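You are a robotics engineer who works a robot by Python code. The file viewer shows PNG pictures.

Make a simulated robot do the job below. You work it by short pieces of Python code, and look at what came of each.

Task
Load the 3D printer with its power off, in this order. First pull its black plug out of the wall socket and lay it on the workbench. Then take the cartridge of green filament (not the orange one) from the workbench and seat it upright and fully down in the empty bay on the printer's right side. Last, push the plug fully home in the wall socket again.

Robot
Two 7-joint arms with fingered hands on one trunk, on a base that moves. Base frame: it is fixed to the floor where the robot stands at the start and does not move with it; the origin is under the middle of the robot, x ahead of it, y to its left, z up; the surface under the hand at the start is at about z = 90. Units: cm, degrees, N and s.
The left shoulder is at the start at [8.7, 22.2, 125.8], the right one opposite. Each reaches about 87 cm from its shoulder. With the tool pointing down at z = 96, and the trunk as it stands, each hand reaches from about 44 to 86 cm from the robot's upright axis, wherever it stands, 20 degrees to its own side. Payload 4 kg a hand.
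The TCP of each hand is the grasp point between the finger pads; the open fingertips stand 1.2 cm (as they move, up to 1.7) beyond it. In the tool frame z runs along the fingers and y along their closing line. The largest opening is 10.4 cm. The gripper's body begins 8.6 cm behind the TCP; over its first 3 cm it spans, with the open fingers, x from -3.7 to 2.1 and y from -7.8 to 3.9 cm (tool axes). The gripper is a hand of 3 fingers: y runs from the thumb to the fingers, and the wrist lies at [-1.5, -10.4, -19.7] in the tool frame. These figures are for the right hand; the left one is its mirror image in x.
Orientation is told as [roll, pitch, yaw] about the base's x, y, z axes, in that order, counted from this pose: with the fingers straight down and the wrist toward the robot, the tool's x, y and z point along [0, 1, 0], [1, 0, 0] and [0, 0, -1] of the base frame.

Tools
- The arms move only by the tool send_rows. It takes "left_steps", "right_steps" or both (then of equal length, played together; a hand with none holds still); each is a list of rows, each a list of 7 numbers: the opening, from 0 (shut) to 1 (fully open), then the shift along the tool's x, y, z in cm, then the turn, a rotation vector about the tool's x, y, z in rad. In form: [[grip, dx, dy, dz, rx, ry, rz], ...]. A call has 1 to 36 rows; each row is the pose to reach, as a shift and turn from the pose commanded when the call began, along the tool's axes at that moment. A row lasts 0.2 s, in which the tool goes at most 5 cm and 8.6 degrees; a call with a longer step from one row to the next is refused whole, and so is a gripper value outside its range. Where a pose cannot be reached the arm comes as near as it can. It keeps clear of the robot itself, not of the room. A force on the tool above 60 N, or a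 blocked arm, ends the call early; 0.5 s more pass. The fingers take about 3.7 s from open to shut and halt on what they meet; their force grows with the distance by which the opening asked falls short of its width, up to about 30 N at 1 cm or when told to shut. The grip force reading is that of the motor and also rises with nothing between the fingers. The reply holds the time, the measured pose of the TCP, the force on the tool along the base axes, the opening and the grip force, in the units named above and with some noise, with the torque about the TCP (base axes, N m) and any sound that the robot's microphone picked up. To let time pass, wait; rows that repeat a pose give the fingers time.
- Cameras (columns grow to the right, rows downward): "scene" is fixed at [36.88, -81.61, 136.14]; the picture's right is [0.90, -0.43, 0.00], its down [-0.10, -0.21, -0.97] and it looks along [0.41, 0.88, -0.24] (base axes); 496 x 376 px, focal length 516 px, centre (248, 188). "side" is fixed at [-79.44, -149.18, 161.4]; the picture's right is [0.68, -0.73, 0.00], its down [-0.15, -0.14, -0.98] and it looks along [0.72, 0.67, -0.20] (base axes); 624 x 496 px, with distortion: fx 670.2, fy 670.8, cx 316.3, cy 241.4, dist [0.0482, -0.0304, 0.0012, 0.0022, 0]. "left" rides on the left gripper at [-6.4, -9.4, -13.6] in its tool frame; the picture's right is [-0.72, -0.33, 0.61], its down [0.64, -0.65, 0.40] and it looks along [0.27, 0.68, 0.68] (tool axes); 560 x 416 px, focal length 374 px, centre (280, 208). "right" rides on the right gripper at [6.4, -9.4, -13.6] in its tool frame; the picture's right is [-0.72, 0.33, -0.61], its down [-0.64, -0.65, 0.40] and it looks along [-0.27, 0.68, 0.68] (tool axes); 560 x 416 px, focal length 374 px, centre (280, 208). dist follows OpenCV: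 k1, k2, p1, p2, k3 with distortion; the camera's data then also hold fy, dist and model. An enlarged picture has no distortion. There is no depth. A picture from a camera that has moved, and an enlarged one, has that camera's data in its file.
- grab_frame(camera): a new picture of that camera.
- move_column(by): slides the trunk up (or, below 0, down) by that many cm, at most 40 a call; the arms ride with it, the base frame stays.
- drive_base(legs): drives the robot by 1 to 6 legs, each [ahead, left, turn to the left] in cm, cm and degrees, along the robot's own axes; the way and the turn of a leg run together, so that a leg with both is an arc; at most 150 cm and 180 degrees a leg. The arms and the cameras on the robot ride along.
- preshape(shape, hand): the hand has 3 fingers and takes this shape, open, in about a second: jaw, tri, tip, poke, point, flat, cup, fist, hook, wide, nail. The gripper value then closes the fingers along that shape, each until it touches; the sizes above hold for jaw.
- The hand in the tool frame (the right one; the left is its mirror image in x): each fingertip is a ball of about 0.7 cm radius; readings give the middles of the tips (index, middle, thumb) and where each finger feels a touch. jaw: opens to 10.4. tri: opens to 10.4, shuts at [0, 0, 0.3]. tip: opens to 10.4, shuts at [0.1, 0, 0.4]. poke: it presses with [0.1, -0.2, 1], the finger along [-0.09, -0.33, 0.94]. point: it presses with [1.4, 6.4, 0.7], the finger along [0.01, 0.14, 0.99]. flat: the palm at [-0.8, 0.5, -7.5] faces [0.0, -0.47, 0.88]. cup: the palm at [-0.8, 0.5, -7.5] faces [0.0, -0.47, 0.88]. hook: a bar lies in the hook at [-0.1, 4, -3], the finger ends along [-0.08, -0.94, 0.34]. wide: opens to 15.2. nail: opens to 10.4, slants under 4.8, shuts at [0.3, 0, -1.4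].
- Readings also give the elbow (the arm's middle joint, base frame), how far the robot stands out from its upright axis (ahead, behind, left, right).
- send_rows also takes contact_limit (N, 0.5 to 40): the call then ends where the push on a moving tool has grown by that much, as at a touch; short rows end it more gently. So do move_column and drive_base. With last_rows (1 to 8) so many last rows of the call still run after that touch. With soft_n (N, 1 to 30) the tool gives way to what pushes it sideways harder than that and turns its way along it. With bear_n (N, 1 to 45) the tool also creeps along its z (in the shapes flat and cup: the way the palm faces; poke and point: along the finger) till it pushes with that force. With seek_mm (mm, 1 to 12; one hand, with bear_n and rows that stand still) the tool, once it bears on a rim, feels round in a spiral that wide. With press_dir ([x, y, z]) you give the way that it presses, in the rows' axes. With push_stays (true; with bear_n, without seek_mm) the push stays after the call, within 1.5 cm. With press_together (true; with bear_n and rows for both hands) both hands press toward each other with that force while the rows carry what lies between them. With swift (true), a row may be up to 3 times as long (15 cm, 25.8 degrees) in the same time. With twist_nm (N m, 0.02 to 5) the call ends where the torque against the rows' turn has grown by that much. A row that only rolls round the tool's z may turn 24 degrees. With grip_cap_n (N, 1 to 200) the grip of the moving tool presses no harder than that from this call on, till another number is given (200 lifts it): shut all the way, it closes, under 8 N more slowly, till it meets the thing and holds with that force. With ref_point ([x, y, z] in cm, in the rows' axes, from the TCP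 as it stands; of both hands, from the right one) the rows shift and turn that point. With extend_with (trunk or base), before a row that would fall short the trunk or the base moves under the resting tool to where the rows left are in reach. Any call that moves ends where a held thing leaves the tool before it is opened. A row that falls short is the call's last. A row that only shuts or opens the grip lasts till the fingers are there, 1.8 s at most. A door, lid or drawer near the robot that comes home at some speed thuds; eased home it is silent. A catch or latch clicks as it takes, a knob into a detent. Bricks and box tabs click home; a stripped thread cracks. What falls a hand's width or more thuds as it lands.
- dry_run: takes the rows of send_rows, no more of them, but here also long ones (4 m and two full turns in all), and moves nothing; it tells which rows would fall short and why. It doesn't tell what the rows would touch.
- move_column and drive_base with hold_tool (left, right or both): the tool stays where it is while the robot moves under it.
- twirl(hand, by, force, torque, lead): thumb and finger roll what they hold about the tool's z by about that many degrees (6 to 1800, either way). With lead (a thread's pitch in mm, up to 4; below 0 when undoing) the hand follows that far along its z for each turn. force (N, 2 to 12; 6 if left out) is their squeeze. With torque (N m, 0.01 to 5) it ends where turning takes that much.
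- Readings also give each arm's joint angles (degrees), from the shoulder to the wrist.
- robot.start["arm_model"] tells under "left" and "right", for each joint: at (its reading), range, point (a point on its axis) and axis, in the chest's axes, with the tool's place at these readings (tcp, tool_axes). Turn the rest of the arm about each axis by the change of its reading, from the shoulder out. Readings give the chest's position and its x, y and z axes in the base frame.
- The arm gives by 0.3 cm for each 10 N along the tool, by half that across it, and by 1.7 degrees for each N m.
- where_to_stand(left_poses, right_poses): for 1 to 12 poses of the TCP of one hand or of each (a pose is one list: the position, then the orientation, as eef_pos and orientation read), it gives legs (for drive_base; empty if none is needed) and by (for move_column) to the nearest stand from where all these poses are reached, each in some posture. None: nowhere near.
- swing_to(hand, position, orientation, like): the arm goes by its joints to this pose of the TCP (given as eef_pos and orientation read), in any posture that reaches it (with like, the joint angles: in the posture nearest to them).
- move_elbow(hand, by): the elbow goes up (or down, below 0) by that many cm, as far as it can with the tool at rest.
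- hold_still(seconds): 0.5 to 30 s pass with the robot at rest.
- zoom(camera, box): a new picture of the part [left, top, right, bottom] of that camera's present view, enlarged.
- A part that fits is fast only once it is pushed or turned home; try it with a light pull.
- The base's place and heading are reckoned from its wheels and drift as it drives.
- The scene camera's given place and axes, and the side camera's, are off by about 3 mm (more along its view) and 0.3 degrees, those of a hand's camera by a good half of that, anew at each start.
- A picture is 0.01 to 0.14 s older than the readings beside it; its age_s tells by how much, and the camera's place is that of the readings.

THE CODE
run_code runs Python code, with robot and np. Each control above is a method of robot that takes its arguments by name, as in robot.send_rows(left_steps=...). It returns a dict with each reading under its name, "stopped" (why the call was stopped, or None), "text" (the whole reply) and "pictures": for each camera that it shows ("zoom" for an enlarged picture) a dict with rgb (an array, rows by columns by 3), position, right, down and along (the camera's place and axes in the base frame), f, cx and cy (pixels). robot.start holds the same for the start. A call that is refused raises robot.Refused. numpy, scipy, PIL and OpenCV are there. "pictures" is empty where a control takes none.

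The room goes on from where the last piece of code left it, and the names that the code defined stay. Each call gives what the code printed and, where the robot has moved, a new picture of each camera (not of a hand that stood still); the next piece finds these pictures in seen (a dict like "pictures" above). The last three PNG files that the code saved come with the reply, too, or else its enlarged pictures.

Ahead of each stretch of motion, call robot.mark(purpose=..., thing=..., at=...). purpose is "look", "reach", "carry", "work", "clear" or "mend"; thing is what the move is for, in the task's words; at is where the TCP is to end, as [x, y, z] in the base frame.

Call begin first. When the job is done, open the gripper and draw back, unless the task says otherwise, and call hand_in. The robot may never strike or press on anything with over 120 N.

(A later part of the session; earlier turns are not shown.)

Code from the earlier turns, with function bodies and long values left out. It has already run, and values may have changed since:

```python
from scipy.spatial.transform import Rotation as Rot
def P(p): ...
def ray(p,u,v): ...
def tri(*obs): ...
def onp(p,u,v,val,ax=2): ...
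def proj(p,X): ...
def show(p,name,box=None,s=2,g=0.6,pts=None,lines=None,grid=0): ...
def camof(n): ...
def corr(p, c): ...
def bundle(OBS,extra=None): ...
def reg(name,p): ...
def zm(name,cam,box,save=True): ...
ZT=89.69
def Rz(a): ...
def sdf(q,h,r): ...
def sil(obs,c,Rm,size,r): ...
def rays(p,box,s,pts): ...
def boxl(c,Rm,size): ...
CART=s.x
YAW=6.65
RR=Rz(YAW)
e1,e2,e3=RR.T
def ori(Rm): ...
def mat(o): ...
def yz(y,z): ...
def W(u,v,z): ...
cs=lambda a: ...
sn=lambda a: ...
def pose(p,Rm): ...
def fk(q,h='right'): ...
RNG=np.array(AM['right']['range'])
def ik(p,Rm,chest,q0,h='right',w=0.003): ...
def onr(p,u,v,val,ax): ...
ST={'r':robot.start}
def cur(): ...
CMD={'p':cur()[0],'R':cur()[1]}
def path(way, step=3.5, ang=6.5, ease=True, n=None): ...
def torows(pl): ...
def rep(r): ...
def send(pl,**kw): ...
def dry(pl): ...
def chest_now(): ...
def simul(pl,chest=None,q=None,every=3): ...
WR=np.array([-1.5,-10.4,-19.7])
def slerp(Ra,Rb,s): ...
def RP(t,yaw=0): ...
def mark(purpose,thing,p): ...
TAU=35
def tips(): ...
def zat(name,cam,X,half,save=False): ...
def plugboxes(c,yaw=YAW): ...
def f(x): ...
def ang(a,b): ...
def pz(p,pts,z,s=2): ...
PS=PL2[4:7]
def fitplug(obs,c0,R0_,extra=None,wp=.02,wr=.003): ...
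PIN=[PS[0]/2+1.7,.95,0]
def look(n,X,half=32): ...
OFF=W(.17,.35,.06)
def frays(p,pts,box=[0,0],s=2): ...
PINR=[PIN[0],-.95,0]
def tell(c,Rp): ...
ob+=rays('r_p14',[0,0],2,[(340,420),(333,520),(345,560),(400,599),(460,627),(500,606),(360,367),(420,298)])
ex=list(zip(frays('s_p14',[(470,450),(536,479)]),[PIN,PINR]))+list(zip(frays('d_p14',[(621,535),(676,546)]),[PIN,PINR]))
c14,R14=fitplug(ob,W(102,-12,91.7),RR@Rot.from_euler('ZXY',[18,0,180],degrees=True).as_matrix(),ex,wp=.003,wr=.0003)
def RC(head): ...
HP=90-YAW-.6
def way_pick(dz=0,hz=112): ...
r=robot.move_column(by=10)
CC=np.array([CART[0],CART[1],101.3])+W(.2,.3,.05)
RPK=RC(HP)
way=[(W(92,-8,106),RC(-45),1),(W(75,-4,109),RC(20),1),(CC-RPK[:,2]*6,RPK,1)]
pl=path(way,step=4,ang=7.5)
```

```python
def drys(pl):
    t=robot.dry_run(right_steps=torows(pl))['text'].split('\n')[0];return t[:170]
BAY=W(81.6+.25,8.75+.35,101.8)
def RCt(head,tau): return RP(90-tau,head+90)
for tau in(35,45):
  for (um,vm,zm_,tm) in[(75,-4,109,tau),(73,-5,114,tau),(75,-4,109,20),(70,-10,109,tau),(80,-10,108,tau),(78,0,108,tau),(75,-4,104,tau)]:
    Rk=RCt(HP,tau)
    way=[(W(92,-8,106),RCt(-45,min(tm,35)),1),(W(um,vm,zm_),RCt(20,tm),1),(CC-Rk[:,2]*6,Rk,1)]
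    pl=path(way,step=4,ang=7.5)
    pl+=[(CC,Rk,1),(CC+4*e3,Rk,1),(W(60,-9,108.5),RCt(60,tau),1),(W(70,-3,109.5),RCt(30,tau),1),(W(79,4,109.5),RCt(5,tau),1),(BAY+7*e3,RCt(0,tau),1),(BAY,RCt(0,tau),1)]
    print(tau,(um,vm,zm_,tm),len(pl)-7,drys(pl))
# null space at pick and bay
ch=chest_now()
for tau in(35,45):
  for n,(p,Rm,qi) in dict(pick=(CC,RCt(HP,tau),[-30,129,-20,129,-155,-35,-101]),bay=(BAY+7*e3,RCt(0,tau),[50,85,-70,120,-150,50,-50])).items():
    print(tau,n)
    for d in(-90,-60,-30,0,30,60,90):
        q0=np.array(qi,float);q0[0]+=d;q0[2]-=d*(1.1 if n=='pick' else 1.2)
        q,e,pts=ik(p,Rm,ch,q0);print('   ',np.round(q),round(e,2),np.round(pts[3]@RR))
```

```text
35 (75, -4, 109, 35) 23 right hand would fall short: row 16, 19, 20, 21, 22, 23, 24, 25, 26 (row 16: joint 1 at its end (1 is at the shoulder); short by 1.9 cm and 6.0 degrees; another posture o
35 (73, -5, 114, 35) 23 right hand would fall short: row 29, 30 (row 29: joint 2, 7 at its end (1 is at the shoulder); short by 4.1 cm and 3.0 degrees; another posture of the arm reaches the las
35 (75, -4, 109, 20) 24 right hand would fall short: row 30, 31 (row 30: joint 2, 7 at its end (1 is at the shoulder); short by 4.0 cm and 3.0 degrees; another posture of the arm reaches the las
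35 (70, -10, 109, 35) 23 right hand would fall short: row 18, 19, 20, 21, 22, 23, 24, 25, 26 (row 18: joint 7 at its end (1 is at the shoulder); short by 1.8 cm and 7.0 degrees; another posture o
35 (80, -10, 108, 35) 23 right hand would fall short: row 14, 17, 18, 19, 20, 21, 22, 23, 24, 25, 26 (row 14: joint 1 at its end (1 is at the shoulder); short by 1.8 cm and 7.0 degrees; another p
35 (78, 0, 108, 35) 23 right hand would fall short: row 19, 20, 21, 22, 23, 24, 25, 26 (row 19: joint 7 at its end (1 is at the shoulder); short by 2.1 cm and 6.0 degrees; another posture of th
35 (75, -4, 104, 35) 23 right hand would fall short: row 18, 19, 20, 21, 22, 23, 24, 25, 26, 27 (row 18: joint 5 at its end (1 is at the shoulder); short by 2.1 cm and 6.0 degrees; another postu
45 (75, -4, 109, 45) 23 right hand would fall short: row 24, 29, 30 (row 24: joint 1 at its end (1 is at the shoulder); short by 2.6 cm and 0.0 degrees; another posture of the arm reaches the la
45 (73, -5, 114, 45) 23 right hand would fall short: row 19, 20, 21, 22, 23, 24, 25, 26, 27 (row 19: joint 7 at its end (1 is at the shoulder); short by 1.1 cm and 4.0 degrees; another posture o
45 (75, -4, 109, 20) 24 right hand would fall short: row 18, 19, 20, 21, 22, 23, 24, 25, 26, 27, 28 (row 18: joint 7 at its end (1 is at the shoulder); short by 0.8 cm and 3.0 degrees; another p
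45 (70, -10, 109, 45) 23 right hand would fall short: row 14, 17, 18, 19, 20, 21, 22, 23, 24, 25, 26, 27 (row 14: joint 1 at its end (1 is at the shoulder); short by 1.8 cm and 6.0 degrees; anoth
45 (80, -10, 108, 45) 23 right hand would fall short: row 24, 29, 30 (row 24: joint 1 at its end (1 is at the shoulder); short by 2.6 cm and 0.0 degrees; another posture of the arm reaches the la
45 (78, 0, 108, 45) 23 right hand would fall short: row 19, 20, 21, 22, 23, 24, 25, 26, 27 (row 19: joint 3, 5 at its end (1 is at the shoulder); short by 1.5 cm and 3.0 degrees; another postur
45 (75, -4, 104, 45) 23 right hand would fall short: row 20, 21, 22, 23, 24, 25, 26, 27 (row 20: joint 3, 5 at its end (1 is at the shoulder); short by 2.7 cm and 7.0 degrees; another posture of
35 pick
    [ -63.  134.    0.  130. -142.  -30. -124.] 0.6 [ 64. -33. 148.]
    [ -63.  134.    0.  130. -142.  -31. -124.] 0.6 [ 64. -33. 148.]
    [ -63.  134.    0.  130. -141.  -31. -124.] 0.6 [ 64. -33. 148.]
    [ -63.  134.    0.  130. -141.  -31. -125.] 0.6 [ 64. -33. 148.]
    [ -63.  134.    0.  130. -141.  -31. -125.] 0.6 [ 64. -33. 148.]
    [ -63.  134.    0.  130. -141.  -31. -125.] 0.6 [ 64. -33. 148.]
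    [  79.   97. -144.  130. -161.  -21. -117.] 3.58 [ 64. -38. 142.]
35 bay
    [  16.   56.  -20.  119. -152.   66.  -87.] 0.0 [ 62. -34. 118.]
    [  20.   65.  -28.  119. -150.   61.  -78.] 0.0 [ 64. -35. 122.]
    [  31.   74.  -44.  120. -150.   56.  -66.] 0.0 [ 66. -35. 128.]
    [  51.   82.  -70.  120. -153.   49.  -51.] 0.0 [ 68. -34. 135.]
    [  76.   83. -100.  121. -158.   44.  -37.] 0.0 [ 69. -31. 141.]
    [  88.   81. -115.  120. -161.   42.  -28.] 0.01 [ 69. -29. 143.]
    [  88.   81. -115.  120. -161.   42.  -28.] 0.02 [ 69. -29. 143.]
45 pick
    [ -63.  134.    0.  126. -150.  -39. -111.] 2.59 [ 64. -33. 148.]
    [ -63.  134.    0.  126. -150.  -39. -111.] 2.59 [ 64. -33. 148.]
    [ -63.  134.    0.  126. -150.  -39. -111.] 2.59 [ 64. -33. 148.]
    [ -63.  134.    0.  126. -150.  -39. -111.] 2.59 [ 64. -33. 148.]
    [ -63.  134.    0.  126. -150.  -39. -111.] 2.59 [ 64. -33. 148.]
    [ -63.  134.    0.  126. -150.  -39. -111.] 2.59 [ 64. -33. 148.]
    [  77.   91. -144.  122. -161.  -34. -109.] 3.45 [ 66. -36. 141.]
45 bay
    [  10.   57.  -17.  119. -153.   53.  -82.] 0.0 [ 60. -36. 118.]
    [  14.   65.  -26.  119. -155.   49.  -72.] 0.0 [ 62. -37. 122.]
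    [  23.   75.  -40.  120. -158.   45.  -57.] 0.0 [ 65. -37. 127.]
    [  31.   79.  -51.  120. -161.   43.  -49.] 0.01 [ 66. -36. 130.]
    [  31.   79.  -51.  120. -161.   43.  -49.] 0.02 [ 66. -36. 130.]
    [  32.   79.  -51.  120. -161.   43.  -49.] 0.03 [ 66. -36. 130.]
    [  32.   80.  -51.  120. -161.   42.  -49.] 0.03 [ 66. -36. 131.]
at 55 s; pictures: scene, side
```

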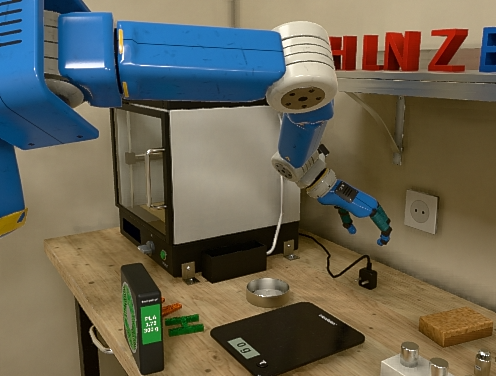

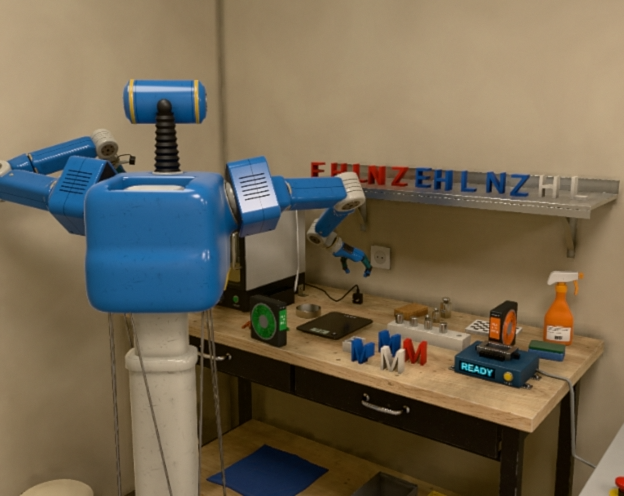

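```python
def iksw(p,Rm,chest,q0,phi):
    cp,cR=chest;pl_=cR.T@(p-cp);Rl=cR.T@Rm
    Sh=np.array([8,-22.3,1.8]);w=pl_+Rl@WR;n=(w-Sh)/np.linalg.norm(w-Sh)
    out=np.cross(n,[0,0,1]);out/=np.linalg.norm(out);up=np.cross(out,n);m=cs(phi)*up-sn(phi)*out
    def f(q):
        a,b,pts,_=fk(q)
        return np.concatenate([a-pl_,30*Rot.from_matrix(b@Rl.T).as_rotvec(),[(pts[3]-Sh)@m]])
    def J(q):
        a,b,pts,ax=fk(q);k=np.pi/180;je=np.cross(ax,pts[3]-pts)@m*k;je[3:]=0
        return np.vstack([np.cross(ax,a-pts).T*k,30*ax.T*k,je])
    q=np.array(q0,float)
    for i in range(80):
        r_=f(q)
        if np.linalg.norm(r_)<1e-3:break
        j=J(q);dq=-j.T@np.linalg.solve(j@j.T+1e-4*np.eye(7),r_);q+=dq*min(1,15/np.abs(dq).max())
    return (q+180)%360-180,np.linalg.norm(f(q)),fk(q)[2]@cR.T+cp
def marg(q): return np.minimum(q-RNG[:,0],RNG[:,1]-q).min()
def flip(q):
    q=q.copy();q[4]+=180;q[6]+=180;q[5]*=-1;return (q+180)%360-180
def table(p,Rm,ch,phis=(-60,-40,-20,0,20,40,60)):
    qz,_,_=iksw(p,Rm,ch,[40,90,-50,120,-140,50,-60],0)
    for phi in phis:
        q,e,pts=iksw(p,Rm,ch,qz,phi)
        print('  ',phi,np.round(q),round(marg(q)),'|',np.round(flip(q)[4:]),round(marg(flip(q))),round(e,1),np.round(pts[3]@RR))
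for nm,ch in dict(here=chest_now(),back12=(chest_now()[0]-12*e1,chest_now()[1])).items():
    for n,(p,Rm) in dict(pick=(CC,RCt(HP,35)),mid=(W(66,-4,109),RCt(40,35)),bay=(BAY,RCt(0,35))).items():
        print(nm,n);table(p,Rm,ch)
```

```text
here pick
   -60 [ -23.   13.   27.  131. -101.  114.  152.] 1 | [  79. -114.  -28.] 1 0.0 [ 35. -32. 106.]
   -40 [-30.  30.  19. 131. -92.  95. 155.] 13 | [ 88. -95. -25.] 13 0.0 [ 37. -41. 111.]
   -20 [-35.  49.  12. 130. -84.  76. 154.] 14 | [ 96. -76. -26.] 14 0.0 [ 41. -47. 118.]
   0 [-39.  67.   5. 130. -73.  58. 150.] 14 | [107. -58. -30.] 14 0.0 [ 47. -49. 126.]
   20 [-40.  86.  -3. 130. -57.  40. 139.] 14 | [123. -40. -41.] 14 0.0 [ 52. -49. 134.]
   40 [-21. 104. -30. 131. -29.  28. 115.] 13 | [151. -28. -65.] 13 0.0 [ 58. -44. 141.]
   60 [-71. 124.  12. 128.  17.  26.  74.] -5 | [-163.  -26. -106.] -5 0.0 [ 62. -37. 146.]
here mid
   -60 [ -13.   23.   26.  135. -113.   89. -164.] 8 | [ 67. -89.  16.] 9 0.0 [ 43. -34. 106.]
   -40 [ -20.   41.   20.  135. -107.   71. -157.] 9 | [ 73. -71.  23.] 9 0.0 [ 45. -42. 113.]
   -20 [ -27.   59.   15.  134. -101.   52. -152.] 10 | [ 79. -52.  28.] 10 0.0 [ 48. -47. 121.]
   0 [ -34.   78.   12.  134.  -97.   33. -147.] 10 | [ 83. -33.  33.] 10 0.0 [ 52. -48. 130.]
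   20 [ -45.   96.   14.  133.  -92.   14. -144.] 11 | [ 88. -14.  36.] 11 0.0 [ 55. -47. 139.]
   40 [  -5.  116.  -34.  136.  -92.   -4. -136.] 8 | [88.  4. 44.] 8 0.0 [ 58. -41. 147.]
   60 [ -35.  133.  -12.  134.  -86.  -23. -134.] 10 | [94. 23. 46.] 10 0.0 [ 61. -34. 153.]
here bay
   -60 [   6.   27.   -4.  112. -164.   66. -115.] 0 | [ 16. -66.  65.] 32 0.0 [ 52. -27. 107.]
   -40 [   9.   44.  -16.  113. -160.   61.  -96.] 4 | [ 20. -61.  84.] 31 0.0 [ 57. -32. 112.]
   -20 [  16.   59.  -32.  113. -159.   55.  -77.] 5 | [ 21. -55. 103.] 31 0.0 [ 62. -34. 119.]
   0 [  32.   71.  -56.  114. -161.   49.  -57.] 3 | [ 19. -49. 123.] 30 0.0 [ 66. -34. 127.]
   20 [  59.   77.  -89.  114. -167.   44.  -35.] -3 | [ 13. -44. 145.] 27 0.0 [ 69. -31. 134.]
   40 [  85.   72. -123.  114. -176.   42.  -11.] -12 | [  4. -42. 169.] 3 0.0 [ 71. -25. 141.]
   60 [ 102.   60. -147.  113.  176.   42.   14.] -12 | [  -4.  -42. -166.] 0 0.0 [ 71. -18. 146.]
back12 pick
   -60 [ -7.  25.  28. 110. -98. 113. 151.] 2 | [  82. -113.  -29.] 2 0.0 [ 34. -32. 107.]
   -40 [-14.  41.  17. 109. -86.  96. 151.] 19 | [ 94. -96. -29.] 19 0.0 [ 36. -40. 112.]
   -20 [-18.  58.   7. 109. -74.  79. 148.] 24 | [106. -79. -32.] 35 0.0 [ 39. -44. 119.]
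   0 [-18.  75.  -4. 109. -59.  63. 141.] 31 | [121. -63. -39.] 35 0.0 [ 43. -46. 126.]
   20 [-10.  91. -24. 110. -40.  50. 128.] 34 | [140. -50. -52.] 24 0.0 [ 46. -45. 134.]
   40 [ 46. 101. -91. 112. -18.  42. 109.] 32 | [162. -42. -71.] 2 0.0 [ 50. -41. 141.]
   60 [  99.   91. -156.  110.    8.   41.   85.] -9 | [-172.  -41.  -95.] -9 0.0 [ 54. -35. 145.]
back12 mid
   -60 [   1.   33.   26.  112. -110.   87. -170.] 2 | [ 70. -87.  10.] 28 0.0 [ 40. -32. 109.]
   -40 [  -5.   49.   16.  111.  -99.   70. -166.] 6 | [ 81. -70.  14.] 33 0.0 [ 42. -39. 114.]
   -20 [  -9.   66.    7.  111.  -88.   53. -164.] 8 | [ 92. -53.  16.] 33 0.0 [ 44. -43. 122.]
   0 [ -10.   83.   -4.  111.  -74.   36. -168.] 4 | [106. -36.  12.] 33 0.0 [ 46. -45. 130.]
   20 [  4.  99. -29. 112. -47.  22. 175.] -3 | [133. -22.  -5.] 31 0.0 [ 48. -43. 139.]
   40 [ 103.  101. -141.  112.    5.   15.  126.] 6 | [-175.  -15.  -54.] -11 0.0 [ 51. -39. 146.]
   60 [ 125.   86. -173.  111.   56.   24.   83.] -26 | [-124.  -24.  -97.] -26 0.0 [ 53. -32. 151.]
back12 bay
   -60 [  20.   30.    1.   88. -153.   58. -127.] 11 | [ 27. -58.  53.] 53 0.0 [ 47. -23. 110.]
   -40 [  21.   44.  -14.   88. -147.   51. -111.] 17 | [ 33. -51.  69.] 56 0.0 [ 50. -27. 114.]
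   -20 [  28.   57.  -33.   88. -144.   43.  -95.] 20 | [ 36. -43.  85.] 56 0.0 [ 53. -30. 120.]
   0 [  40.   67.  -56.   89. -144.   35.  -77.] 20 | [ 36. -35. 103.] 55 0.0 [ 56. -30. 127.]
   20 [  60.   72.  -86.   89. -150.   27.  -55.] 14 | [ 30. -27. 125.] 47 0.0 [ 58. -28. 133.]
   40 [  80.   69. -116.   89. -166.   22.  -23.] -2 | [ 14. -22. 157.] 15 0.0 [ 59. -24. 139.]
   60 [  95.   60. -141.   88.  172.   21.   15.] -8 | [  -8.  -21. -165.] 6 0.0 [ 59. -18. 143.]
at 55 s; pictures: none, as the robot has not moved
```

```python
ch=chest_now()
OBST={'printer':([67.5,11.1,89],[101.5,46,129]),'shelf':([85.7,-120,131],[116,6,135]),'letters':([90,-110,134],[100,0,141]),'wall':([115,-200,0],[200,200,300]),'bench':([48.7,-120,85],[116,50,89.7]),
'cart':([50,-19,89],[54.8,-5.3,103.3]),'bay':([74.6,6.4,89],[88.6,11.1,95.7]),'bracket':([100,-7,113],[116,-4,131]),'plug':([97,-14,89],[104,-5,97.5]),'clutter':([55,-60,89],[108,-30,98.5]),'orange':([63,-86,89],[88,-68,108]),'scale':([63,-30,89],[85,-1,92])}
def spheres(q,ch,half=3.3):
    a,b,pts,_=fk(q);cp,cR=ch
    L=[(pts[1]+(pts[3]-pts[1])*t,6.5) for t in(.4,.7)]+[(pts[3],8)]+[(pts[3]+(pts[5]-pts[3])*t,5.5) for t in(.3,.5,.75,1)]
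    L+=[(a+b@np.array(x),r_) for x,r_ in[((-1.5,-7,-15.3),4.3),((-.8,-2,-10.5),3),((-.5,2,-7),2.5),((0,-4.5,-7),2.2),((6.4,-9.4,-13.6),2.7),((-.3,half+.5,-3),1.8),((-.3,half,0),1.6),((0,-half,0),1),((0,-half-1,-3),1.2)]]
    return [((cR@x+cp)@RR,r_) for x,r_ in L]
def clear(q,ch,half=3.3,skip=()):
    out={}
    for n,(lo,hi) in OBST.items():
        if n not in skip: out[n]=round(float(min(np.linalg.norm(np.maximum(0,np.maximum(np.array(lo)-x,x-np.array(hi))))-r_ for x,r_ in spheres(q,ch,half))),1)
    return sorted(out.items(),key=lambda t:t[1])[:3]
def swingsim(qa,qb,ch,half=3.3):
    A=ch[1]@fk(qa)[0]+ch[0];B=ch[1]@fk(qb)[0]+ch[0]
    for t in np.linspace(0,1,11):
        q=qa+(qb-qa)*t;X=ch[1]@fk(q)[0]+ch[0];s=np.clip((X-A)@(B-A)/((B-A)@(B-A)),0,1)
        print(round(t,1),np.round(X@RR),'off line',round(np.linalg.norm(X-A-s*(B-A))),clear(q,ch,half))
PRE=CC-RPK[:,2]*9
qz=iksw(PRE,RPK,ch,[-39,67,5,130,107,-58,-30],0)[0];print(qz,marg(qz))
qn=np.array(ST['r']['right_joint angles'])
swingsim(qn,qz,ch)
```

```text
[-39.53  75.08  19.65 127.8  120.75 -63.12 -28.9 ] 16.197496389151866
0.0 [101. -12. 103.] off line 0 [('bracket', 0.9), ('shelf', 2.7), ('plug', 3.4)]
0.1 [90. -5. 95.] off line 12 [('bench', 1.8), ('scale', 4.0), ('bracket', 4.3)]
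0.2 [83.  4. 95.] off line 19 [('scale', 0.0), ('bench', 1.3), ('bay', 1.4)]
0.3 [ 80.   9. 100.] off line 22 [('printer', 0.3), ('bay', 0.5), ('bench', 6.5)]
0.4 [ 82.  10. 105.] off line 22 [('printer', -1.6), ('bay', 6.3), ('scale', 11.8)]
0.5 [ 86.   6. 107.] off line 19 [('printer', 0.5), ('bay', 9.5), ('scale', 11.1)]
0.6 [ 88.   0. 106.] off line 13 [('printer', 5.9), ('bay', 8.9), ('plug', 10.7)]
0.7 [ 85.  -5. 102.] off line 8 [('scale', 9.0), ('bay', 9.3), ('printer', 11.0)]
0.8 [ 77.  -9. 100.] off line 6 [('scale', 7.2), ('bench', 9.5), ('cart', 11.3)]
0.9 [ 68. -11. 102.] off line 5 [('scale', 8.7), ('bench', 11.0), ('cart', 11.1)]
1.0 [ 57. -12. 109.] off line 0 [('cart', 4.6), ('shelf', 12.9), ('scale', 15.6)]
at 55 s; pictures: none, as the robot has not moved
```

```python
res=[]
for wu,wv,wz in[(70,-20,125),(72,-22,126),(70,-24,128),(74,-18,124)]:
  for q5,q6,q7 in[(-100,20,-20),(-110,35,-20),(-90,30,-10),(-70,20,-10),(-120,45,0)]:
    Rm=RCt(20,35);q=iksw(W(wu,wv,wz)-Rm@WR,Rm,ch,qz,5)[0];q[4:]=[q5,q6,q7]
    X=np.array([ch[1]@fk(q+(qz-q)*t)[0]+ch[0] for t in np.linspace(0,1,16)])
    cl=min((clear(q+(qz-q)*t,ch,skip=('cart',))[0] for t in np.linspace(0,1,16)),key=lambda t:t[1])
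    print((wu,wv,wz),np.round(q),np.round(X[0]@RR),'len',round(np.linalg.norm(np.diff(X,axis=0),axis=1).sum()+np.linalg.norm(X[0]-cur()[0])),'zmin',round(X[:,2].min()),cl)
```

```text
(70, -20, 125) [ -28.   85.    9.  127. -100.   20.  -20.] [ 78.  -1. 116.] len 87 zmin 104 ('shelf', 5.5)
(70, -20, 125) [ -28.   85.    9.  127. -110.   35.  -20.] [ 78.  -5. 111.] len 87 zmin 104 ('shelf', 6.2)
(70, -20, 125) [-28.  85.   9. 127. -90.  30. -10.] [ 77.  -3. 113.] len 85 zmin 104 ('shelf', 7.8)
(70, -20, 125) [-28.  85.   9. 127. -70.  20. -10.] [ 77.  -1. 116.] len 83 zmin 104 ('printer', 8.5)
(70, -20, 125) [ -28.   85.    9.  127. -120.   45.    0.] [ 81.  -9. 109.] len 85 zmin 104 ('shelf', 6.4)
(72, -22, 126) [ -32.   85.   14.  123. -100.   20.  -20.] [ 82.  -4. 117.] len 84 zmin 104 ('shelf', 2.9)
(72, -22, 126) [ -32.   85.   14.  123. -110.   35.  -20.] [ 82.  -7. 112.] len 83 zmin 104 ('shelf', 3.6)
(72, -22, 126) [-32.  85.  14. 123. -90.  30. -10.] [ 81.  -5. 114.] len 81 zmin 104 ('shelf', 5.4)
(72, -22, 126) [-32.  85.  14. 123. -70.  20. -10.] [ 81.  -3. 117.] len 79 zmin 104 ('shelf', 6.7)
(72, -22, 126) [ -32.   85.   14.  123. -120.   45.    0.] [ 84. -12. 111.] len 82 zmin 104 ('shelf', 3.9)
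(70, -24, 128) [ -45.   83.   28.  127. -100.   20.  -20.] [ 81.  -6. 120.] len 86 zmin 104 ('shelf', 2.4)
(70, -24, 128) [ -45.   83.   28.  127. -110.   35.  -20.] [ 81. -10. 115.] len 85 zmin 104 ('shelf', 4.0)
(70, -24, 128) [-45.  83.  28. 127. -90.  30. -10.] [ 80.  -8. 116.] len 82 zmin 105 ('shelf', 4.8)
(70, -24, 128) [-45.  83.  28. 127. -70.  20. -10.] [ 80.  -6. 120.] len 81 zmin 105 ('shelf', 4.8)
(70, -24, 128) [ -45.   83.   28.  127. -120.   45.    0.] [ 83. -14. 113.] len 84 zmin 104 ('shelf', 3.8)
(74, -18, 124) [ -11.   87.   -8.  119. -100.   20.  -20.] [ 83.   0. 115.] len 84 zmin 103 ('shelf', 3.7)
(74, -18, 124) [ -11.   87.   -8.  119. -110.   35.  -20.] [ 83.  -3. 110.] len 84 zmin 104 ('shelf', 4.6)
(74, -18, 124) [-11.  87.  -8. 119. -90.  30. -10.] [ 81.  -1. 111.] len 81 zmin 104 ('shelf', 6.9)
(74, -18, 124) [-11.  87.  -8. 119. -70.  20. -10.] [ 81.   1. 115.] len 80 zmin 103 ('printer', 6.8)
(74, -18, 124) [ -11.   87.   -8.  119. -120.   45.    0.] [ 85.  -7. 108.] len 82 zmin 104 ('shelf', 5.3)
at 55 s; pictures: none, as the robot has not moved
```

```python
AX=np.array([0,.6047,.7964]);AX/=np.linalg.norm(AX)
def rollway(Ra,Rb,turns,ss,ps,g=.5):
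    a0,a1=Ra@AX,Rb@AX
    az0,az1=[np.degrees(np.arctan2(a[1],a[0])) for a in(a0,a1)];el0,el1=[np.degrees(np.arcsin(-a[2])) for a in(a0,a1)]
    F=lambda az,el:Rot.from_euler('ZY',[az,el],degrees=True).as_matrix()
    A=F(az0,el0).T@Ra;B=F(az1,el1).T@Rb
    roll=np.degrees(Rot.from_matrix(B@A.T).as_rotvec()[0])+360*turns
    return [(p,F(az0+(az1-az0)*s,el0+(el1-el0)*s)@Rot.from_euler('x',roll*t,degrees=True).as_matrix()@A,g) for (s,t),p in zip(ss,ps)],roll
def bez(a,m,b,s): return (1-s)**2*a+2*s*(1-s)*m+s*s*b
CMD['g']=.5
print(fk(qn)[3][6]@fk(qn)[1])
CAND={}
for turns in(-1,1):
  for k,mid in enumerate([W(76,-8,108),W(78,-10,112),W(74,-4,106)]):
    S=np.linspace(0,1,21)[1:]
    way,roll=rollway(CMD['R'],RPK,turns,[(s,s) for s in S],[bez(CMD['p'],mid,PRE,s) for s in S])
    tail=[(CC,RPK,1),(CC+4*e3,RPK,1),(W(60,-9,108.5),RCt(60,35),1),(W(70,-3,109.5),RCt(30,35),1),(W(79,4,109.5),RCt(5,35),1),(BAY+7*e3,RCt(0,35),1),(BAY,RCt(0,35),1)]
    pl=path(way,step=4,ang=8.2);CAND[turns,k]=pl
    print(turns,k,round(roll),len(pl),drys(way+tail))
```

```text
[-0.   0.6  0.8]
-1 0 -357 61 right hand would fall short: row 8, 19, 20, 21, 22, 23, 24 (row 8: joint 5 at its end (1 is at the shoulder); short by 2.2 cm and 319.0 degrees; another posture of the ar
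-1 1 -357 61 right hand would fall short: row 8, 20, 21, 22, 23, 24 (row 8: joint 5 at its end (1 is at the shoulder); short by 2.1 cm and 303.0 degrees; another posture of the arm re
-1 2 -357 61 right hand would fall short: row 8, 14, 19, 20, 21, 22, 23, 24 (row 8: joint 5 at its end (1 is at the shoulder); short by 2.3 cm and 326.0 degrees; another posture of th
1 0 363 37 right hand would fall short: row 6, 7, 16, 24, 25, 26, 27 (row 6: joint 5 at its end (1 is at the shoulder); short by 2.0 cm and 11.0 degrees; another posture of the arm 
1 1 363 37 right hand would fall short: row 16, 24, 25, 26, 27 (row 16: joint 1, 4 at its end (1 is at the shoulder); short by 1.4 cm and 210.0 degrees; another posture of the arm r
1 2 363 37 right hand would fall short: row 6, 7, 8, 16, 24, 25, 26, 27 (row 6: joint 5 at its end (1 is at the shoulder); short by 2.3 cm and 13.0 degrees; another posture of the a
at 55 s; pictures: scene, side
```

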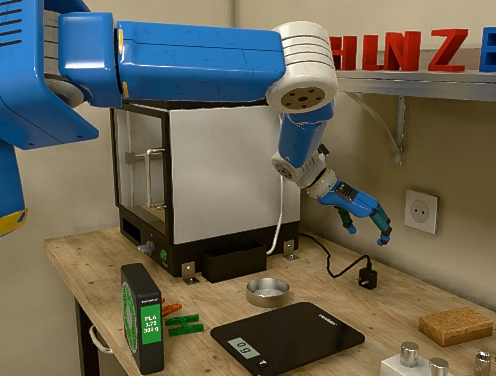

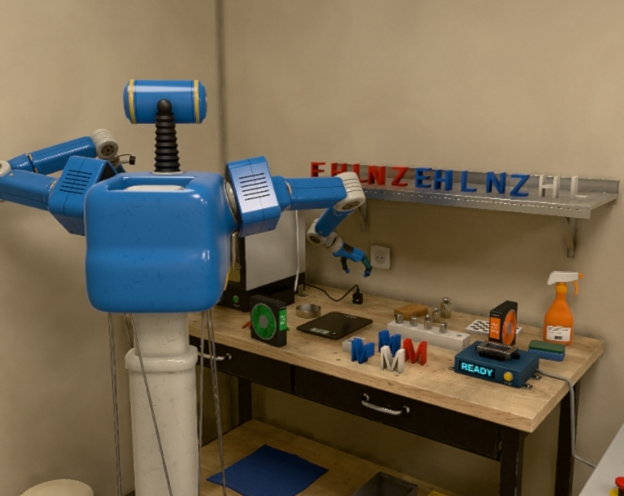

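```python
ch=chest_now();fw=ch[1][:,0]
for back,up in[(0,0),(0,12),(10,0),(20,0)]:
    print('pick2',back,up);table(CC,RCt(HP-180,35),(ch[0]-back*fw+up*e3,ch[1]),(-20,0,20,40))
for dz in(-10,-20):
    c2=(ch[0]+dz*e3,ch[1])
    for n,(p,Rm) in dict(up=(W(102,-12,92.3),RP(95,10)),q0=(W(106,-13,93),RP(15,0)),q1=(W(105,-13,93),RP(80,0)),wall=(W(114,-13.2,105.2),RP(15))).items():
        print(dz,n);table(p,Rm,c2,(-80,-50,-20,10,40,70))
```

```text
pick2 0 0
   -20 [  47.   43.  -94.  142. -111.  132.   88.] -17 | [  69. -132.  -92.] -17 0.0 [ 67. -19. 119.]
   0 [  66.   39. -109.  141. -102.  114.   94.] 1 | [  78. -114.  -86.] 1 0.0 [ 70. -12. 126.]
   20 [  83.   31. -122.  141.  -96.   95.   97.] 3 | [ 84. -95. -83.] 3 0.0 [ 69.  -4. 133.]
   40 [  97.   19. -132.  140.  -90.   76.   98.] 4 | [ 90. -76. -82.] 4 0.0 [ 64.   3. 139.]
pick2 0 12
   -20 [  40.   39. -102.  122. -129.  120.   75.] -5 | [  51. -120. -105.] -5 0.0 [ 65. -19. 127.]
   0 [  57.   33. -118.  122. -117.  106.   86.] 9 | [  63. -106.  -94.] 9 0.0 [ 67. -12. 132.]
   20 [  71.   23. -131.  121. -107.   89.   92.] 16 | [ 73. -89. -88.] 16 0.0 [ 66.  -4. 137.]
   40 [  82.   10. -141.  121.  -98.   72.   96.] 6 | [ 82. -72. -84.] 6 0.0 [ 62.   4. 141.]
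pick2 10 0
   -20 [  42.   45.  -75.  130. -121.  139.   60.] -24 | [  59. -139. -120.] -24 0.0 [ 59. -27. 119.]
   0 [  61.   47.  -94.  130. -108.  122.   70.] -7 | [  72. -122. -110.] -7 0.0 [ 62. -22. 126.]
   20 [  80.   43. -112.  129.  -99.  105.   75.] 10 | [  81. -105. -105.] 10 0.0 [ 63. -16. 134.]
   40 [  96.   34. -127.  129.  -91.   87.   76.] 15 | [  89.  -87. -104.] 15 0.0 [ 60. -10. 141.]
pick2 20 0
   -20 [  44.   42.  -66.  113. -132.  138.   38.] -23 | [  48. -138. -142.] -23 0.0 [ 51. -30. 119.]
   0 [  61.   46.  -85.  113. -114.  124.   50.] -9 | [  66. -124. -130.] -9 0.0 [ 54. -27. 126.]
   20 [  79.   44. -105.  113. -102.  108.   56.] 7 | [  78. -108. -124.] 7 0.0 [ 55. -23. 134.]
   40 [  94.   38. -123.  113.  -91.   91.   58.] 24 | [  89.  -91. -122.] 24 0.0 [ 53. -18. 141.]
-10 up
   -80 [  70.   40.  -90.   12. -104.   88.  -76.] 10 | [ 76. -88. 104.] 10 0.1 [ 70. -10. 119.]
   -50 [  71.   40.  -91.   12. -103.   88.  -76.] 10 | [ 77. -88. 104.] 10 0.1 [ 70. -10. 119.]
   -20 [  71.   40.  -92.   12. -102.   88.  -76.] 10 | [ 78. -88. 104.] 10 0.1 [ 70. -10. 119.]
   10 [ 71.  40. -96.  11. -98.  87. -76.] 9 | [ 82. -87. 104.] 9 0.1 [ 70. -10. 119.]
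   40 [  70.   39.  -88.   11. -106.   88.  -76.] 9 | [ 74. -88. 104.] 9 0.1 [ 70. -10. 119.]
   70 [  70.   40.  -89.   11. -105.   88.  -76.] 9 | [ 75. -88. 104.] 9 0.1 [ 70. -10. 119.]
-10 q0
   -80 [ 26.  15.  15.  63. 113.  63. -17.] 38 | [-67. -63. 163.] 9 0.0 [ 57. -15.  99.]
   -50 [ 25.  32. -12.  63. 136.  77.  -7.] 28 | [-44. -77. 173.] -1 0.0 [ 61. -21. 102.]
   -20 [ 32.  46. -41.  63. 160.  85.   7.] 4 | [ -20.  -85. -173.] -1 0.0 [ 65. -24. 107.]
   10 [  47.   55.  -74.   64. -176.   87.   22.] -12 | [   4.  -87. -158.] 14 0.0 [ 69. -23. 114.]
   40 [  65.   54. -110.   64. -153.   83.   37.] 11 | [  27.  -83. -143.] 29 0.0 [ 71. -19. 119.]
   70 [  79.   45. -142.   63. -131.   74.   50.] 5 | [  49.  -74. -130.] 5 0.0 [ 71. -13. 123.]
-10 q1
   -80 [  65.   38.  -35.   12. -159.   87.  -63.] 5 | [ 21. -87. 117.] 10 0.4 [ 70. -11. 119.]
   -50 [  59.   39.  -18.   24. -174.   93.  -63.] -10 | [  6. -93. 117.] 22 0.0 [ 70. -13. 117.]
   -20 [  62.   44.  -49.   24. -145.   91.  -58.] 19 | [ 35. -91. 122.] 22 0.0 [ 71. -14. 118.]
   10 [  68.   46.  -78.   24. -118.   87.  -54.] 22 | [ 62. -87. 126.] 22 0.0 [ 71. -14. 120.]
   40 [  74.   46. -107.   24.  -92.   81.  -52.] 22 | [ 88. -81. 128.] 22 0.0 [ 71. -13. 122.]
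   70 [  71.   40.  -94.   12. -103.   83.  -59.] 10 | [ 77. -83. 121.] 10 0.4 [ 70. -10. 119.]
-10 wall
   -80 [ 41.  24.  18.  54. 120.  63. -28.] 44 | [-60. -63. 152.] 20 0.0 [ 64. -14. 106.]
   -50 [ 40.  39. -10.  54. 144.  73. -18.] 20 | [-36. -73. 162.] 10 0.0 [ 67. -19. 109.]
   -20 [ 46.  51. -40.  55. 168.  79.  -5.] -4 | [-12. -79. 175.] -3 0.0 [ 69. -22. 114.]
   10 [  60.   59.  -74.   55. -169.   79.    9.] -5 | [  11.  -79. -171.] 1 0.0 [ 71. -22. 120.]
   40 [  76.   58. -111.   55. -147.   74.   22.] 17 | [  33.  -74. -158.] 14 0.0 [ 72. -19. 125.]
   70 [  88.   50. -144.   55. -125.   65.   33.] 3 | [  55.  -65. -147.] 3 0.0 [ 72. -14. 129.]
-20 up
   -80 [ 62.  34.  13.  34. 154. 110. -94.] 5 | [ -26. -110.   86.] 5 0.0 [ 70. -11. 108.]
   -50 [  62.   43.  -16.   34. -173.  111.  -85.] -9 | [   7. -111.   95.] 4 0.0 [ 71. -14. 109.]
   -20 [  67.   50.  -47.   34. -142.  108.  -76.] 7 | [  38. -108.  104.] 7 0.0 [ 72. -16. 112.]
   10 [  76.   54.  -79.   35. -114.  101.  -71.] 14 | [  66. -101.  109.] 14 0.0 [ 72. -16. 115.]
   40 [  85.   53. -111.   35.  -88.   93.  -69.] 22 | [ 92. -93. 111.] 22 0.0 [ 72. -15. 119.]
   70 [  93.   48. -143.   34.  -60.   85.  -72.] 4 | [120. -85. 108.] 4 0.0 [ 71. -12. 121.]
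-20 q0
   -80 [ 27.  17.  16.  78. 121.  70. -34.] 40 | [-59. -70. 146.] 26 0.0 [ 58. -16.  89.]
   -50 [ 25.  37.  -8.  78. 142.  84. -21.] 22 | [-38. -84. 159.] 13 0.0 [ 62. -23.  93.]
   -20 [ 33.  55. -36.  79. 166.  93.  -3.] -2 | [-14. -93. 177.] -5 0.0 [ 67. -27. 101.]
   10 [  52.   66.  -72.   79. -171.   94.   16.] -7 | [   9.  -94. -164.] 8 0.0 [ 70. -27. 109.]
   40 [  78.   65. -114.   79. -149.   88.   33.] 15 | [  31.  -88. -147.] 25 0.0 [ 72. -22. 117.]
   70 [  96.   52. -149.   79. -129.   75.   48.] -2 | [  51.  -75. -132.] -2 0.0 [ 71. -14. 122.]
-20 q1
   -80 [ 60.  34.  15.  38. 152. 105. -79.] 10 | [ -28. -105.  101.] 10 0.0 [ 70. -12. 107.]
   -50 [  60.   44.  -15.   38. -175.  107.  -69.] -11 | [   5. -107.  111.] 8 0.0 [ 71. -15. 108.]
   -20 [  65.   52.  -46.   38. -145.  104.  -59.] 11 | [  35. -104.  121.] 11 0.0 [ 72. -17. 112.]
   10 [  75.   57.  -78.   39. -117.   97.  -53.] 18 | [ 63. -97. 127.] 18 0.0 [ 72. -18. 116.]
   40 [  86.   56. -112.   39.  -91.   88.  -51.] 27 | [ 89. -88. 129.] 27 0.0 [ 72. -16. 119.]
   70 [  95.   50. -144.   38.  -63.   78.  -53.] 3 | [117. -78. 127.] 3 0.0 [ 71. -13. 122.]
-20 wall
   -80 [ 45.  27.  18.  63. 126.  69. -41.] 38 | [-54. -69. 139.] 33 0.0 [ 66. -14.  98.]
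   -50 [ 44.  44.  -8.  63. 149.  80. -29.] 15 | [-31. -80. 151.] 21 0.0 [ 68. -20. 102.]
   -20 [ 51.  58. -38.  64. 173.  85. -14.] -9 | [ -7. -85. 166.] 6 0.0 [ 70. -24. 108.]
   10 [  68.   67.  -75.   64. -164.   84.    2.] 0 | [  16.  -84. -178.] -6 0.0 [ 71. -24. 115.]
   40 [  89.   65. -116.   64. -143.   77.   16.] 21 | [  37.  -77. -164.] 8 0.0 [ 71. -21. 122.]
   70 [ 104.   55. -151.   64. -122.   65.   27.] -4 | [  58.  -65. -153.] -4 0.0 [ 70. -15. 126.]
at 55 s; pictures: none, as the robot has not moved
```

```python
HP2=HP-180;CMD['g']=1.
def seq(back,tau,lat=0):
    sh=back*fw+lat*ch[1][:,1];Rk=RCt(HP2,tau)
    a=path([(W(70,-15,108)+sh,RCt(-85,tau),1),(CC+6*e3+sh,Rk,1)],step=4,ang=7.5)
    b=[(CC,Rk),(CC+4*e3,Rk),(W(56,-11,108),RCt(-85,tau)),(W(62,-9,109),RCt(-65,tau)),(W(68,-6,109.5),RCt(-45,tau)),(W(74,-3,109.5),RCt(-25,tau)),(W(79,2,109.5),RCt(-5,tau)),(BAY+7*e3,RCt(0,tau)),(BAY,RCt(0,tau))]
    return a,[(p+sh,Rm,1) for p,Rm in b]
for back in(8,11,14,18):
    for tau in(32,36):
        a,b=seq(back,tau);print(back,tau,len(a),drys(a+b))
a,b=seq(12,34);simul(a+b,every=2)
```

```text
8 32 13 every row is in reach
8 36 13 every row is in reach
11 32 13 every row is in reach
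11 36 13 every row is in reach
14 32 12 every row is in reach
14 36 12 every row is in reach
18 32 12 every row is in reach
18 36 12 every row is in reach
0 [  66.   74.  -94.   87. -134.   75.  -13.] 0.0 [[70.0, -28.0, 136.0], [86.0, -6.0, 119.0]] [100. -12. 103.]
2 [  68.   77.  -93.  101. -133.   86.   -4.] 0.0 [[70.0, -29.0, 137.0], [80.0, -3.0, 121.0]] [ 94. -11. 105.]
4 [  70.   78.  -92.  114. -130.   98.    7.] 0.0 [[70.0, -29.0, 138.0], [73.0, -1.0, 123.0]] [ 87.  -9. 107.]
6 [  70.   74.  -91.  123. -124.  109.   20.] 0.0 [[71.0, -27.0, 137.0], [67.0, 1.0, 123.0]] [ 80.  -8. 108.]
8 [  78.   67.  -99.  129. -112.  112.   40.] 0.0 [[72.0, -23.0, 138.0], [61.0, 4.0, 123.0]] [ 73.  -6. 108.]
10 [  82.   56. -103.  133.  -99.  112.   59.] 0.0 [[72.0, -16.0, 138.0], [54.0, 6.0, 123.0]] [ 66.  -5. 108.]
12 [  82.   50. -102.  133.  -93.  112.   69.] 0.0 [[72.0, -13.0, 137.0], [51.0, 7.0, 123.0]] [ 62.  -4. 107.]
14 [  80.   48. -103.  131.  -96.  111.   69.] 0.0 [[72.0, -13.0, 135.0], [51.0, 7.0, 121.0]] [ 62.  -4. 105.]
16 [  92.   63. -114.  137. -123.  103.   31.] 0.0 [[71.0, -19.0, 143.0], [56.0, 3.0, 124.0]] [ 72.  -2. 109.]
18 [  98.   78. -125.  124. -152.   62.  -11.] 0.0 [[69.0, -27.0, 146.0], [69.0, -2.0, 125.0]] [ 84.   4. 109.]
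20 [  98.   62. -127.   93. -148.   27.  -28.] 0.0 [[71.0, -18.0, 145.0], [81.0, 4.0, 124.0]] [ 91.  16. 109.]
21 [  86.   58. -121.   87. -159.   27.  -22.] 0.0 [[72.0, -17.0, 139.0], [81.0, 4.0, 117.0]] [ 91.  16. 102.]
at 55 s; pictures: scene, side
```

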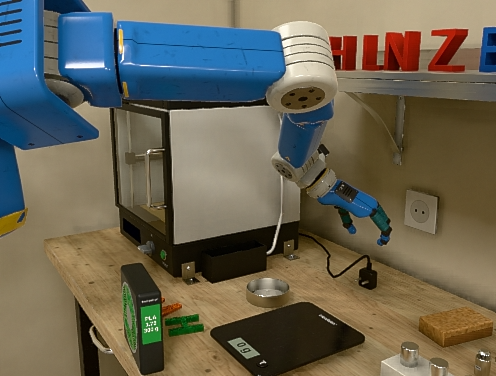

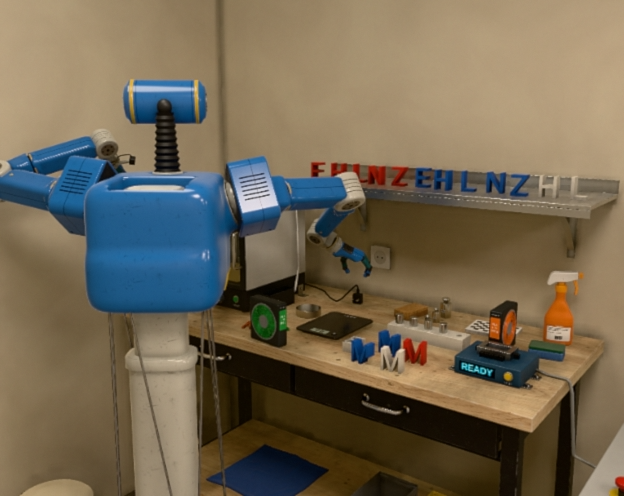

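```python
TAU=34;RPK=RCt(HP2,TAU)
mark('reach','cartridge of green filament',cur()[0]-11*fw)
r=robot.drive_base(legs=[[-11,0,0]]);ST['r']=r;CMD['p'],CMD['R']=cur();rep(r)
if not r['stopped']:
    mark('reach','cartridge of green filament',CC+6*e3)
    r=robot.preshape(shape='wide',hand='right');rep(r);CMD['g']=1.
    pl=path([(W(72,-16,107.5),RCt(-84,TAU),1),(CC+6*e3,RPK,1)],step=4,ang=7.5);t=drys(pl+[(CC,RPK,1)]);print(t)
    if t.startswith('every'): r=send(pl)
```

```text
t 56.5 stopped None | room [ 92.17 -18.82 102.33] cmd [ 92.17 -18.82 102.33] rot err [0. 0. 0.] F room [-0.78  0.19 -0.2 ]
right_eef_pos: [93.73, -8.02, 102.33]
right_orientation: [32.1, 0.5, -65.6]
right_ft_force: [-0.8, 0.1, -0.2]
right_wrist_torque: [0.01, 0.03, -0.01]
right_width: 5.12
right_gripper_force: 0.0
right_shape: jaw
right_fingertips: [[0.64, 3.34, 0.42], [-1.14, 3.27, 0.41], [0.03, -3.37, 0.24]]
right_joint angles: [66.1, 73.6, -94.1, 84.3, -133.8, 72.6, -14.5]
right_elbow: [64.89, -27.52, 135.55]
trunk travel left (down, up): [-76.5, 17.5]
robot x, y, heading: [11.47, -11.41, 44.1]
chest position: [11.89, -11.14, 134.83]
stops so far: 1
t 57.4 stopped None | room [ 92.2  -18.71 102.28] cmd [ 92.17 -18.82 102.33] rot err [-0.06  0.19  0.  ] F room [-0.43 -1.06 -0.4 ]
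right_eef_pos: [93.75, -7.91, 102.28]
right_orientation: [31.9, 0.5, -65.6]
right_ft_force: [-0.3, -1.1, -0.4]
right_wrist_torque: [-0.03, 0.0, -0.02]
right_width: 14.78
right_gripper_force: 0.0
right_shape: wide
right_fingertips: [[0.56, 8.07, -1.37], [-1.09, 8.17, -1.18], [-0.11, -8.21, -1.25]]
right_joint angles: [66.1, 73.6, -94.1, 84.4, -133.8, 72.6, -14.5]
right_elbow: [64.89, -27.52, 135.55]
trunk travel left (down, up): [-76.5, 17.5]
robot x, y, heading: [11.48, -11.4, 44.1]
chest position: [12.09, -11.02, 135.05]
stops so far: 1
every row is in reach
t 61.2 stopped None | room [ 52.35 -11.71 107.41] cmd [ 52.36 -11.75 107.35] rot err [-0.3   0.04  0.1 ] F room [ 0.39 -0.15  0.  ]
right_eef_pos: [53.35, -5.57, 107.41]
right_orientation: [34.0, -0.3, -90.5]
right_ft_force: [0.4, -0.1, 0.0]
right_wrist_torque: [0.0, 0.0, -0.02]
right_width: 15.14
right_gripper_force: 0.0
right_shape: wide
right_fingertips: [[0.59, 8.15, -1.42], [-1.09, 8.28, -1.29], [-0.02, -8.22, -1.53]]
right_joint angles: [92.3, 46.8, -112.3, 134.8, -89.2, 101.9, 71.3]
right_elbow: [63.15, -9.48, 140.96]
right joints allow a turn about the tool's z of: [80.0, -70.0]
trunk travel left (down, up): [-76.5, 17.5]
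robot x, y, heading: [11.48, -11.4, 44.1]
chest position: [11.83, -10.89, 134.99]
stops so far: 1
at 61 s; pictures: scene, right, left, side
```

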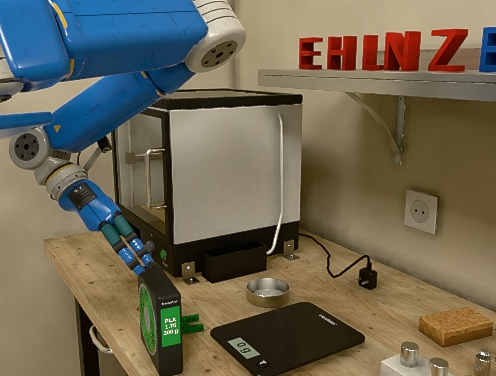

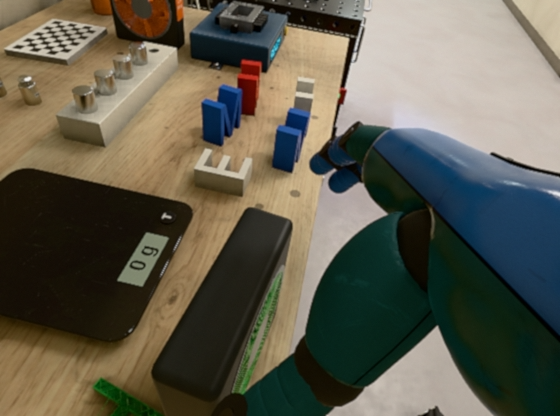

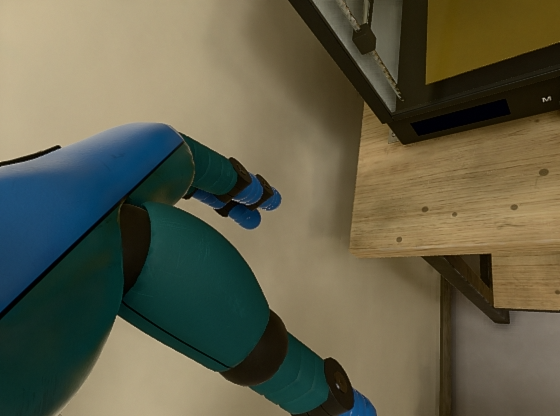

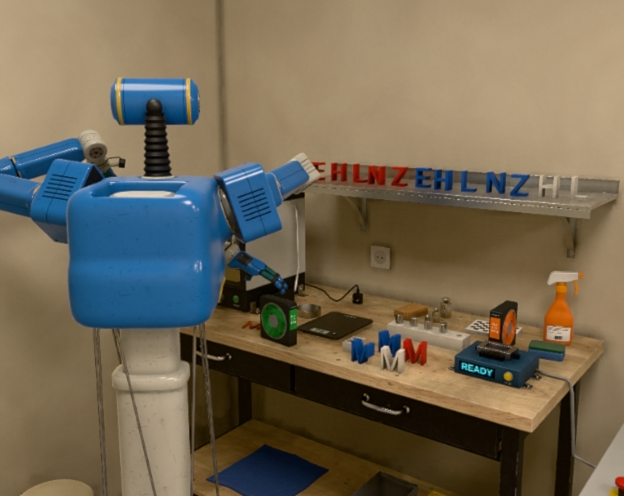

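```python
for k in seen: reg(k+'16',seen[k])
zm('s_cart16','scene',[85,225,245,376],False);show('s_cart16','a',g=.6,pts=tips()-OFF,lines=boxl(np.array([CART[0],CART[1],ZT+6.8]),Rz(CART[2]),CART[3:6]))
zm('d_cart16','side',[235,275,315,355],False);show('d_cart16','b',g=.6,pts=tips()-OFF)
zm('r_cart16','right',[70,130,400,416],False);show('r_cart16','c',g=.6,pts=tips())
```

```text
at 61 s; pictures: a.png, b.png, c.png
```

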